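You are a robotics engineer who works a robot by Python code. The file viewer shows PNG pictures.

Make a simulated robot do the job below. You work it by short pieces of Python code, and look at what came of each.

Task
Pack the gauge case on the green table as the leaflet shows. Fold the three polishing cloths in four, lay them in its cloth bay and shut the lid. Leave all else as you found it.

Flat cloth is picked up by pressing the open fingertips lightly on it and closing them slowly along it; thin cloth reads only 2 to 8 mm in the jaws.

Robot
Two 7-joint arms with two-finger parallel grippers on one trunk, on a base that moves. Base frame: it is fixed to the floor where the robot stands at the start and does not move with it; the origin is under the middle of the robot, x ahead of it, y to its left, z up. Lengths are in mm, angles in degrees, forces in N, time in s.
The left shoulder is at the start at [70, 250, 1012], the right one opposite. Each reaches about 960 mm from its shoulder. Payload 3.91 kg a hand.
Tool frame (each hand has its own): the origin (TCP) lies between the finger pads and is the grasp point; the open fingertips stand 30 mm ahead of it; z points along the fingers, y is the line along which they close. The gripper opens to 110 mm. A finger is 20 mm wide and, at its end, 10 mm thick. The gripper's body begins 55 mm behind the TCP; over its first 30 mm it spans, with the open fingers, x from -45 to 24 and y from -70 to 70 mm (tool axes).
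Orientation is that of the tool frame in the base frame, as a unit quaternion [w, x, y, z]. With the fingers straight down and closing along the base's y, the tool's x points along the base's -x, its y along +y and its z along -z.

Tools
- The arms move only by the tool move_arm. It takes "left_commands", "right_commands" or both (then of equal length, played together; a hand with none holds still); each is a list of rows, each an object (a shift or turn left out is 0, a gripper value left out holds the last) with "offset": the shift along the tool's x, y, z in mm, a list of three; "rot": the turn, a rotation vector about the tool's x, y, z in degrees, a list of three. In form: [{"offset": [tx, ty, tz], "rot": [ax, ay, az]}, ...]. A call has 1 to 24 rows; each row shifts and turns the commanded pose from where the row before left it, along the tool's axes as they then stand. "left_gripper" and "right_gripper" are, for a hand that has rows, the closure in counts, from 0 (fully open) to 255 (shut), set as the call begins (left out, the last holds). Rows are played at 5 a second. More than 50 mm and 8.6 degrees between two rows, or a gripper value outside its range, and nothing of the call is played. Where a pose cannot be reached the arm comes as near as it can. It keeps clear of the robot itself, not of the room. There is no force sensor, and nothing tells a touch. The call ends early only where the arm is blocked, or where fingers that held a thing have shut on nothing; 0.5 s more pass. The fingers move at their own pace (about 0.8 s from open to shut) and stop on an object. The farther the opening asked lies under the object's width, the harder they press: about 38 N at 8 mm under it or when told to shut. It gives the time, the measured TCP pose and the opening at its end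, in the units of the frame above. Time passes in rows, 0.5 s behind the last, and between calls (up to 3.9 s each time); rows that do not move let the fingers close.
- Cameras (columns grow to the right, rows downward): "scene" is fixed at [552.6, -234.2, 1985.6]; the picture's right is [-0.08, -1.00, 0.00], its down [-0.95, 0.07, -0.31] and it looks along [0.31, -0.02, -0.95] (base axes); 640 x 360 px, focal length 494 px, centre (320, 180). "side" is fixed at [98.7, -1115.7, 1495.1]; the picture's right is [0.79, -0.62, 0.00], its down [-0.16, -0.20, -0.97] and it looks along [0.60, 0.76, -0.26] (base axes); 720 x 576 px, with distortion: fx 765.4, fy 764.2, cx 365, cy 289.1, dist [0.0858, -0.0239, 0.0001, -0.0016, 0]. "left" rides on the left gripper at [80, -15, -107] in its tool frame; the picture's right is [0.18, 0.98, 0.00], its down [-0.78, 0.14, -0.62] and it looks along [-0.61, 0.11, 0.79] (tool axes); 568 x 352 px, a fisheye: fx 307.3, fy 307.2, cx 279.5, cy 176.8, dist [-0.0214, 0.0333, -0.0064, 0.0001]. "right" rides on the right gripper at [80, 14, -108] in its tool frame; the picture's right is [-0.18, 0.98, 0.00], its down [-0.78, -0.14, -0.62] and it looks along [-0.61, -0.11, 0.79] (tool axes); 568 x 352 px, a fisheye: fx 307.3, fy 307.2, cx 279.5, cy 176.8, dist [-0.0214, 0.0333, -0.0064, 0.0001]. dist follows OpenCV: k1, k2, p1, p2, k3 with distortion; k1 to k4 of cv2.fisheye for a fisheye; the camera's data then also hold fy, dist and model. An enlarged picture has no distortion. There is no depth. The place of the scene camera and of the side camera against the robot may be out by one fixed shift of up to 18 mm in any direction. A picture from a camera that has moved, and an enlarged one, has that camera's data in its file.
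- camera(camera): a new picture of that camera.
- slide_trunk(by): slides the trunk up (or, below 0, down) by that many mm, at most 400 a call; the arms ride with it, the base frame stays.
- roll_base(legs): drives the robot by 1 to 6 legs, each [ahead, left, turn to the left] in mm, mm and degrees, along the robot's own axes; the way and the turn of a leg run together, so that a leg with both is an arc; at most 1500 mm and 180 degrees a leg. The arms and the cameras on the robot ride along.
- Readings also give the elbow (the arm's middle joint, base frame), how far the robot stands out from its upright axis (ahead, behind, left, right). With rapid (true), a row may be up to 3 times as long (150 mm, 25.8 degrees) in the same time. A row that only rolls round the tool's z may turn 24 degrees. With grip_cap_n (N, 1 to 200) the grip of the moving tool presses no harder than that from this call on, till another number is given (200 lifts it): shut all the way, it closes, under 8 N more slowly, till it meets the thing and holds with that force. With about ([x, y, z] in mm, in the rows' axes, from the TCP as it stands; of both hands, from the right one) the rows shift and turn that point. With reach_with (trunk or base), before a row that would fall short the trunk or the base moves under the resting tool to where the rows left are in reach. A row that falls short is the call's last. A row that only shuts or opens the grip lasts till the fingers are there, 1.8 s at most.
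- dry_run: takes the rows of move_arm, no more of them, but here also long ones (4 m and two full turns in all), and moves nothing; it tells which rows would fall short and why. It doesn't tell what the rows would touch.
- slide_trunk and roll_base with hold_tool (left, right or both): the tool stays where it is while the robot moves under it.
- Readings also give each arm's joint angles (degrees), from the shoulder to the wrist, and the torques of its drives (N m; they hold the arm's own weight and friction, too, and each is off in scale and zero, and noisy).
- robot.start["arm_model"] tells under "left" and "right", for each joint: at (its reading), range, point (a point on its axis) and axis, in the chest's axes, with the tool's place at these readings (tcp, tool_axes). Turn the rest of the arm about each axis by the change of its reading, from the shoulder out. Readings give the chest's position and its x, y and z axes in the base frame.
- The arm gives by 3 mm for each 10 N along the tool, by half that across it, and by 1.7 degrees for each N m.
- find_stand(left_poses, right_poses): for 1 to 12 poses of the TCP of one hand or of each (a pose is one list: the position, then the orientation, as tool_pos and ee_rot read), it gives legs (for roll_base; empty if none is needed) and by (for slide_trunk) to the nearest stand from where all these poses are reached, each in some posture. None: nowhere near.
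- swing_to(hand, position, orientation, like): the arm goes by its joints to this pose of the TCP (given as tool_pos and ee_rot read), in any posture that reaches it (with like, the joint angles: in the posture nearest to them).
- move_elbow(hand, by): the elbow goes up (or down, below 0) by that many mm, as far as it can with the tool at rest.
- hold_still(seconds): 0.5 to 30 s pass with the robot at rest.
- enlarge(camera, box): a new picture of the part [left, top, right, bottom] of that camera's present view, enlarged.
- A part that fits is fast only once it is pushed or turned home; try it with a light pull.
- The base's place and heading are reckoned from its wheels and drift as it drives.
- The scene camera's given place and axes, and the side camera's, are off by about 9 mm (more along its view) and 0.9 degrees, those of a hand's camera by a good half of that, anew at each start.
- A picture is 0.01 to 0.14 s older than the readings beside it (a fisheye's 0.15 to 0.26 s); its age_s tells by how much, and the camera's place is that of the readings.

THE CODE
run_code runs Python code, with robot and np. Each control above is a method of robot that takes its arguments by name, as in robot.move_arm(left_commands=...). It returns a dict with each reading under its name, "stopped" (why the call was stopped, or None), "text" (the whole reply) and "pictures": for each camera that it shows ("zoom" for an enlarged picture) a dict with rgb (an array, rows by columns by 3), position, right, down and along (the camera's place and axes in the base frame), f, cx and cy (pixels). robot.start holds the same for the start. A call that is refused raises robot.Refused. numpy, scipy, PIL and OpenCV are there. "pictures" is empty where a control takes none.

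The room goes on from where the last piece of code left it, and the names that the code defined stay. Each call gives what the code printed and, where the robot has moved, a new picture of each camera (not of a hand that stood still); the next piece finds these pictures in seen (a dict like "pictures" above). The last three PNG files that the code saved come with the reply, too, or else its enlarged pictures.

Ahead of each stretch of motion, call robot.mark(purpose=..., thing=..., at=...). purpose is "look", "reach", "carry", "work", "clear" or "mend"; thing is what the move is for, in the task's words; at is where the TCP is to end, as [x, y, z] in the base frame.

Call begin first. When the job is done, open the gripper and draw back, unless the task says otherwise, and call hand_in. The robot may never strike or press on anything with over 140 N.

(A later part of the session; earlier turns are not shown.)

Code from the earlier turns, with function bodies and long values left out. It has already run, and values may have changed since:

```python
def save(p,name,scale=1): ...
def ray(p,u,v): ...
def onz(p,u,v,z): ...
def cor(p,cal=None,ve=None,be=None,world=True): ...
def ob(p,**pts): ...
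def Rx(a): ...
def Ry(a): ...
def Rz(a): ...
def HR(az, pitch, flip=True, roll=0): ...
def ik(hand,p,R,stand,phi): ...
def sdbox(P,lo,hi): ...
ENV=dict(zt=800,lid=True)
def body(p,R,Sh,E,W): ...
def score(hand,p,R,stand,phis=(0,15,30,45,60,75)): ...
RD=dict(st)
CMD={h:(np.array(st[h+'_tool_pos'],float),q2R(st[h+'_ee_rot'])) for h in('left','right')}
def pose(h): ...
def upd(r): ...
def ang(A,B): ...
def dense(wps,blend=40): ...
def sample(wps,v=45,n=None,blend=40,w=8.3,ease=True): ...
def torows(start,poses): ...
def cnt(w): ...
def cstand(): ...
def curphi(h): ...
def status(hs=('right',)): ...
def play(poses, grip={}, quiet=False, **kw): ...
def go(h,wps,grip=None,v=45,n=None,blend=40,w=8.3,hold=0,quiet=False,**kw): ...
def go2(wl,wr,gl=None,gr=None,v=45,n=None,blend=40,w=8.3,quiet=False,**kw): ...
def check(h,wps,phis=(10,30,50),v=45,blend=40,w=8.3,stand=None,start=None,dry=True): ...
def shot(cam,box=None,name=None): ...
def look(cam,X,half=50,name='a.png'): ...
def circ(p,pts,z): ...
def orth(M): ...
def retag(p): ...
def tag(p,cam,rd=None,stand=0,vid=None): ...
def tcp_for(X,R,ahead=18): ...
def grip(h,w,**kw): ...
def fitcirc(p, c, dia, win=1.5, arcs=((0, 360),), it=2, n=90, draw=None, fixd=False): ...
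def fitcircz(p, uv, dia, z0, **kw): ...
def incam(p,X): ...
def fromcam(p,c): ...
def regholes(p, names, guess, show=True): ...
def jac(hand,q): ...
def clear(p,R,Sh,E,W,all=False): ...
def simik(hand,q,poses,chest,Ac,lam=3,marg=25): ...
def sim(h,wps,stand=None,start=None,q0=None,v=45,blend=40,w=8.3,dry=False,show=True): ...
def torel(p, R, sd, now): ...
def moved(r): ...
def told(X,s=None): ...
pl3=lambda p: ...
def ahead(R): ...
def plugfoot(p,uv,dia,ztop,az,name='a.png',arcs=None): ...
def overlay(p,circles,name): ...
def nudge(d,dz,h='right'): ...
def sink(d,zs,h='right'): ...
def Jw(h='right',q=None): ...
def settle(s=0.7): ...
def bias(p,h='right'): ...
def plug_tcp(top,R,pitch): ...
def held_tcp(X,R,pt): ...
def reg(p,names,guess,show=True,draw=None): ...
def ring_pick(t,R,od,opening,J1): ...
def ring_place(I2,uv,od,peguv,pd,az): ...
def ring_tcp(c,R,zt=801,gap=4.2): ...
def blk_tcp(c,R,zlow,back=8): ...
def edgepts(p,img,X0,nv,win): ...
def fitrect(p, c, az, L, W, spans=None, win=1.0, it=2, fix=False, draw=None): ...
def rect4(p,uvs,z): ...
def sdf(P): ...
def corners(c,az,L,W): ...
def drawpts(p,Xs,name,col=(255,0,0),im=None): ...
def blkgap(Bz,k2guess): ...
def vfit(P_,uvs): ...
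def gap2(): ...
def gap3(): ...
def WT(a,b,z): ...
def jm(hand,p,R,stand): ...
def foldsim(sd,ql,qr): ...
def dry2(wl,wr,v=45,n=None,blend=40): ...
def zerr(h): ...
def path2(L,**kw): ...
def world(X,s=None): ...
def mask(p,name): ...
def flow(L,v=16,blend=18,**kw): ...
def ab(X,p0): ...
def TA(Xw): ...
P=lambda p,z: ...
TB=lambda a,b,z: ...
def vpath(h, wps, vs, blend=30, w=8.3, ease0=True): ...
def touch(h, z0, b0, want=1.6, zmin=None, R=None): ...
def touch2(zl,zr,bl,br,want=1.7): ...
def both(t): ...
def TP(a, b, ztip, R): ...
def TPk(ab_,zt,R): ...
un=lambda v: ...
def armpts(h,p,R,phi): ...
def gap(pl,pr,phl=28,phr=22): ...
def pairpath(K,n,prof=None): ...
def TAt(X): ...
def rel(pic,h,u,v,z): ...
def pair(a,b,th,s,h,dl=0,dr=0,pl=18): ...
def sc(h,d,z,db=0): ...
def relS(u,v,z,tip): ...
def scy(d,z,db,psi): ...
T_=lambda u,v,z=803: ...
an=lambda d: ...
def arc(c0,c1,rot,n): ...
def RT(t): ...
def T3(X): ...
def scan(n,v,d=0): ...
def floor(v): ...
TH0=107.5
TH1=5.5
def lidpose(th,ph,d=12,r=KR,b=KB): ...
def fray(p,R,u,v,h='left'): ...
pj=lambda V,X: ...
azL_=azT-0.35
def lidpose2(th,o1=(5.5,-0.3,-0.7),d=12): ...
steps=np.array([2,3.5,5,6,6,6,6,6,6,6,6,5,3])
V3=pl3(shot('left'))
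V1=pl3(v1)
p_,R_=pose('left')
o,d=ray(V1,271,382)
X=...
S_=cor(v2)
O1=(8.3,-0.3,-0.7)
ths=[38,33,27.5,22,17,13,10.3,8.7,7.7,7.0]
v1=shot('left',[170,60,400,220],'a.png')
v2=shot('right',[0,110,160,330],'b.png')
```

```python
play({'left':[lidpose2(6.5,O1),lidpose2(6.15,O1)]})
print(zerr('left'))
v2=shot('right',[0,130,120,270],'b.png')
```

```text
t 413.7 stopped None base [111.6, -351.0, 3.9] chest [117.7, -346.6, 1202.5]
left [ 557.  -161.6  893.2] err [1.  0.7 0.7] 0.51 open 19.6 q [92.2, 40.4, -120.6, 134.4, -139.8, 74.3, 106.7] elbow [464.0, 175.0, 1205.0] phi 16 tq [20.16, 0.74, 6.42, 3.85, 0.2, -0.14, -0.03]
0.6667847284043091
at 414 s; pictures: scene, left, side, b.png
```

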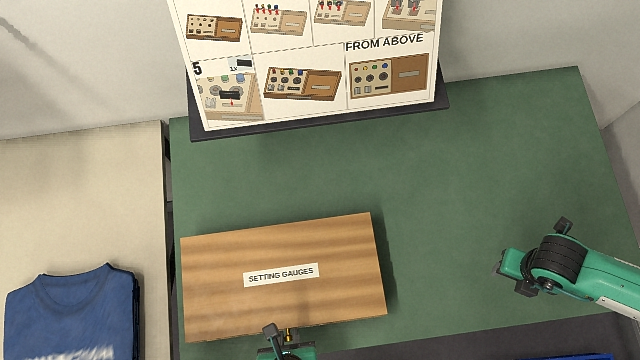

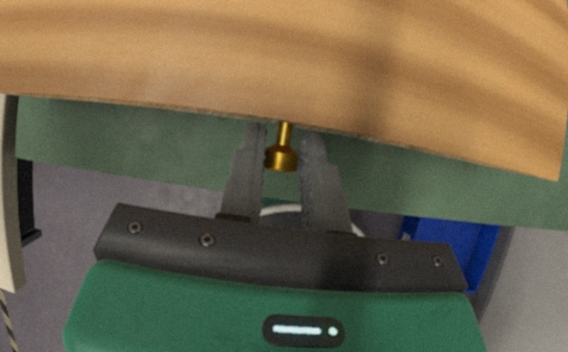

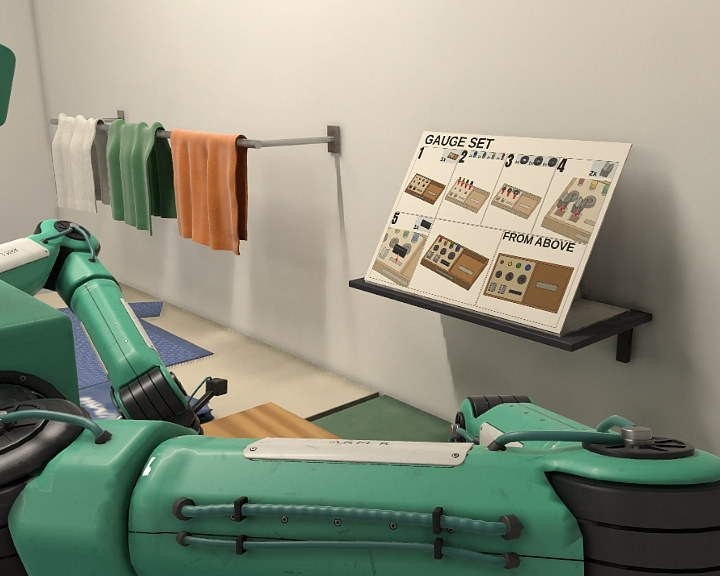

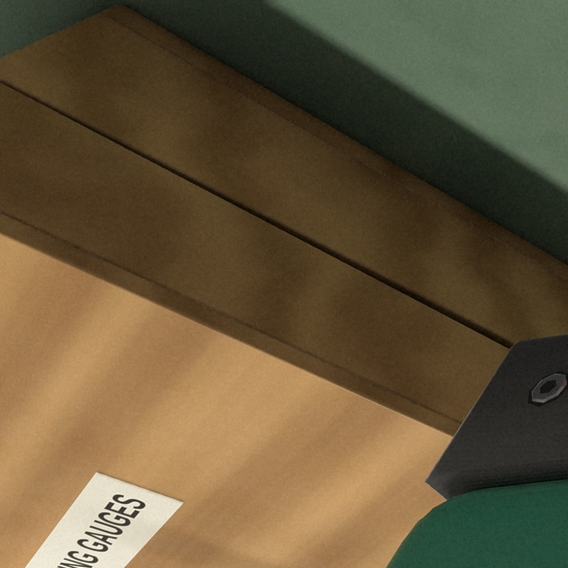

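```python
play({'left':[lidpose2(5.6,O1),lidpose2(5.2,O1)]})
print(zerr('left'))
v2=shot('right',[0,130,120,270],'b.png')
```

```text
t 414.4 stopped None base [111.6, -351.0, 3.9] chest [117.2, -346.6, 1202.6]
left [ 556.7 -161.6  891.5] err [1.1 0.8 3. ] 0.76 open 19.6 q [91.9, 40.4, -120.6, 134.2, -140.3, 74.4, 106.8] elbow [463.8, 175.0, 1203.0] phi 16 tq [16.03, -0.38, 5.18, 4.17, 0.65, -0.39, -0.13]
2.9428808340659316
at 414 s; pictures: scene, side, b.png
```

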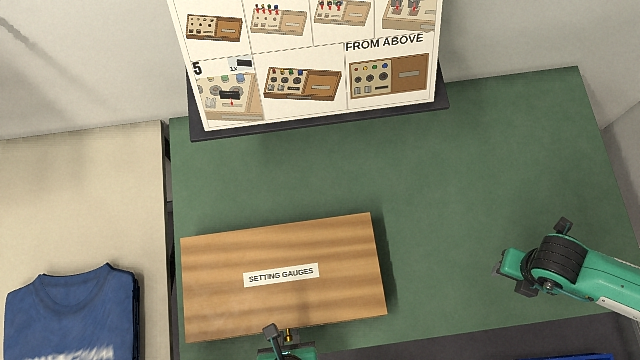

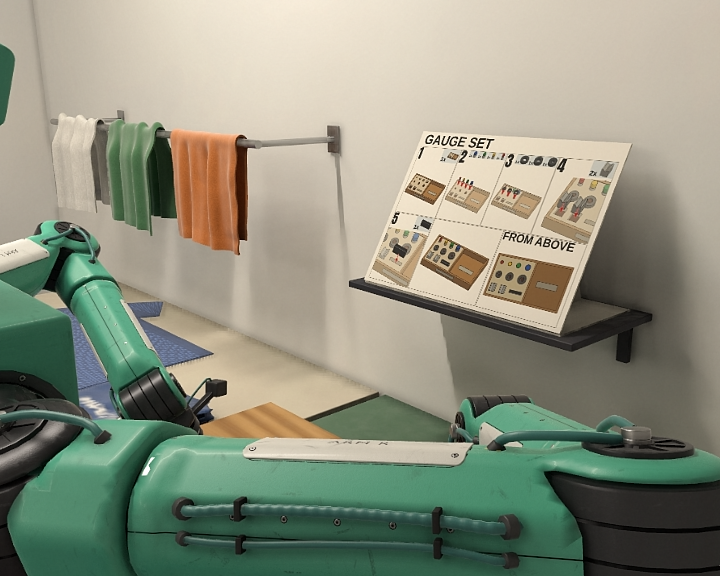

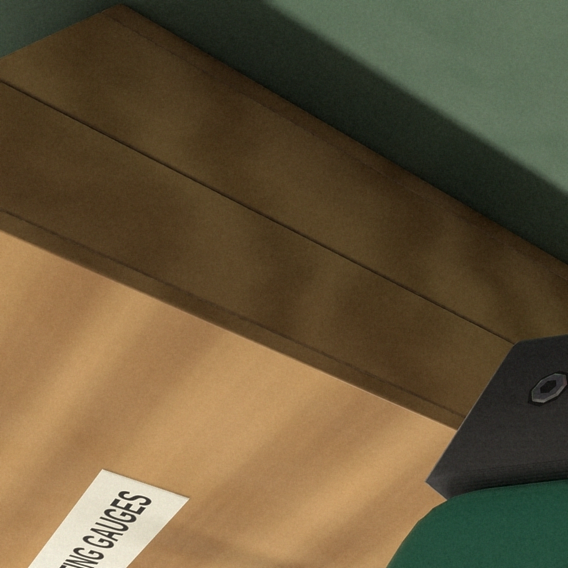

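```python
ENV['lid']=False
p0,R0=CMD['left']
wo=[(p0-18*R0[:,2]+[0,0,12],R0),(p0+[-12,0,70],HR(azL_,22)),(p0+[10,0,150],HR(azL_,14))]
sim('left',wo,dry=True)
ps=[(p0+[0,0,1.5],R0),(p0+[0,0,2.5],R0)]+vpath('left',wo,[12,24,36,20]); t_=robot.dry_run(left_commands=torows(CMD['left'],ps))['text']; print(len(ps),t_)
if 'every row' in t_:
    robot.mark(purpose='clear',thing='lid of the gauge case',at=[float(x) for x in wo[-1][0]])
    play({'left':ps},{'left':110},grip_cap_n=200)
    v2=shot('right',[0,130,120,270],'b.png')
    v3=shot('scene',[150,190,410,360],'c.png')
    save(robot.start['pictures']['scene'],'a.png')
```

```text
left rows 5 err 0.0 jmargin [61. 64. 28.  7. 28. 38. 66.] end q [ 109.   43. -108.  131.  -96.   77.   87.] elbow [ 439.  188. 1299.] 
    {}
    dry: every row is in reach
9 every row is in reach
t 417.4 stopped None base [111.6, -351.0, 3.9] chest [116.6, -346.5, 1201.7]
left [ 566.2 -162.1 1038. ] err [ 0.6  0.3 -0.5] 0.38 open 110.0 q [110.2, 43.6, -108.3, 130.8, -96.3, 76.4, 87.0] elbow [433.0, 188.8, 1301.0] phi 15 tq [19.24, -1.28, 7.9, -2.77, -0.39, -0.31, -0.16]
at 417 s; pictures: scene, left, side, b.png, c.png, a.png
```

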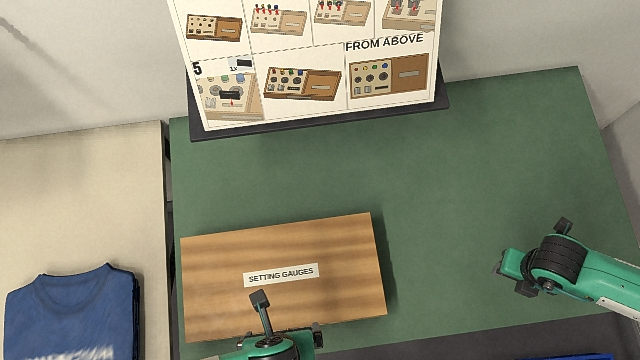

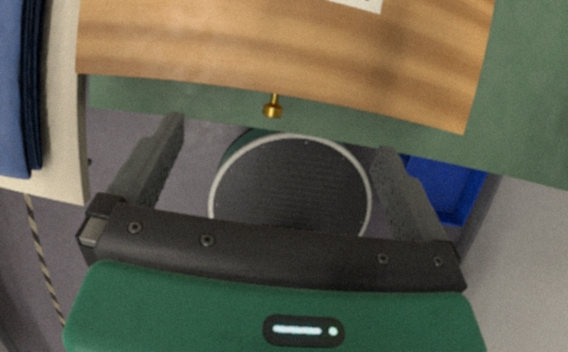

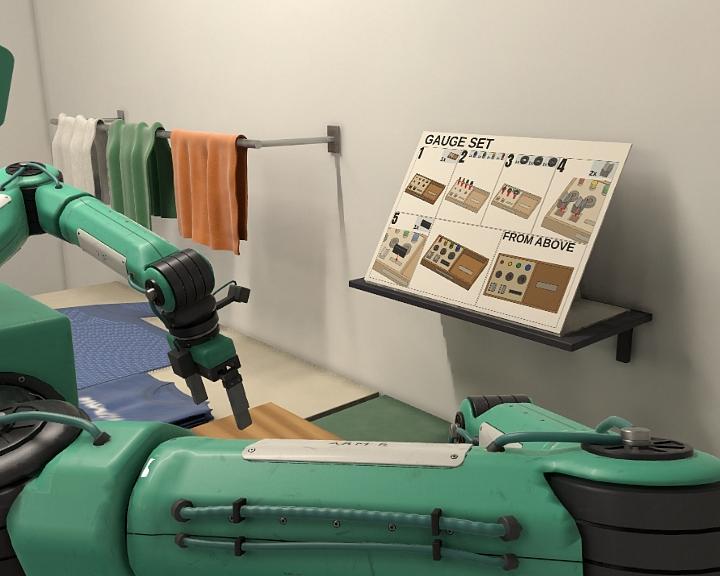

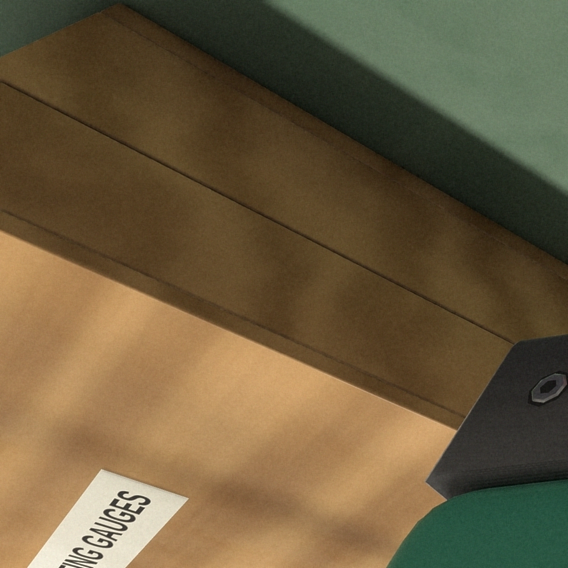

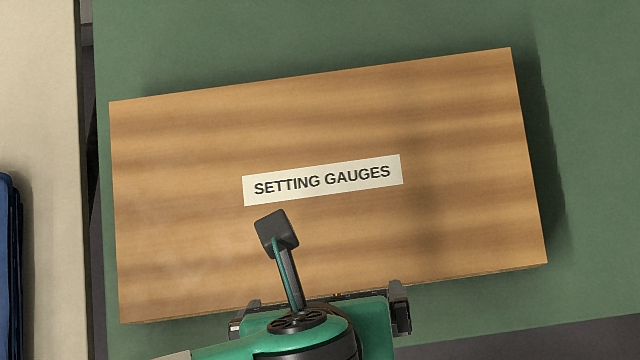

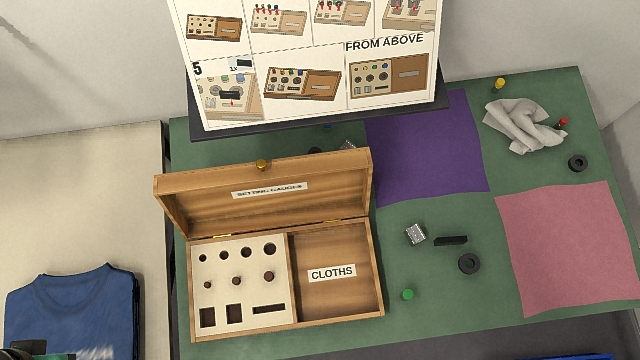

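Request:
hand_in()

```text
Handed in.
```

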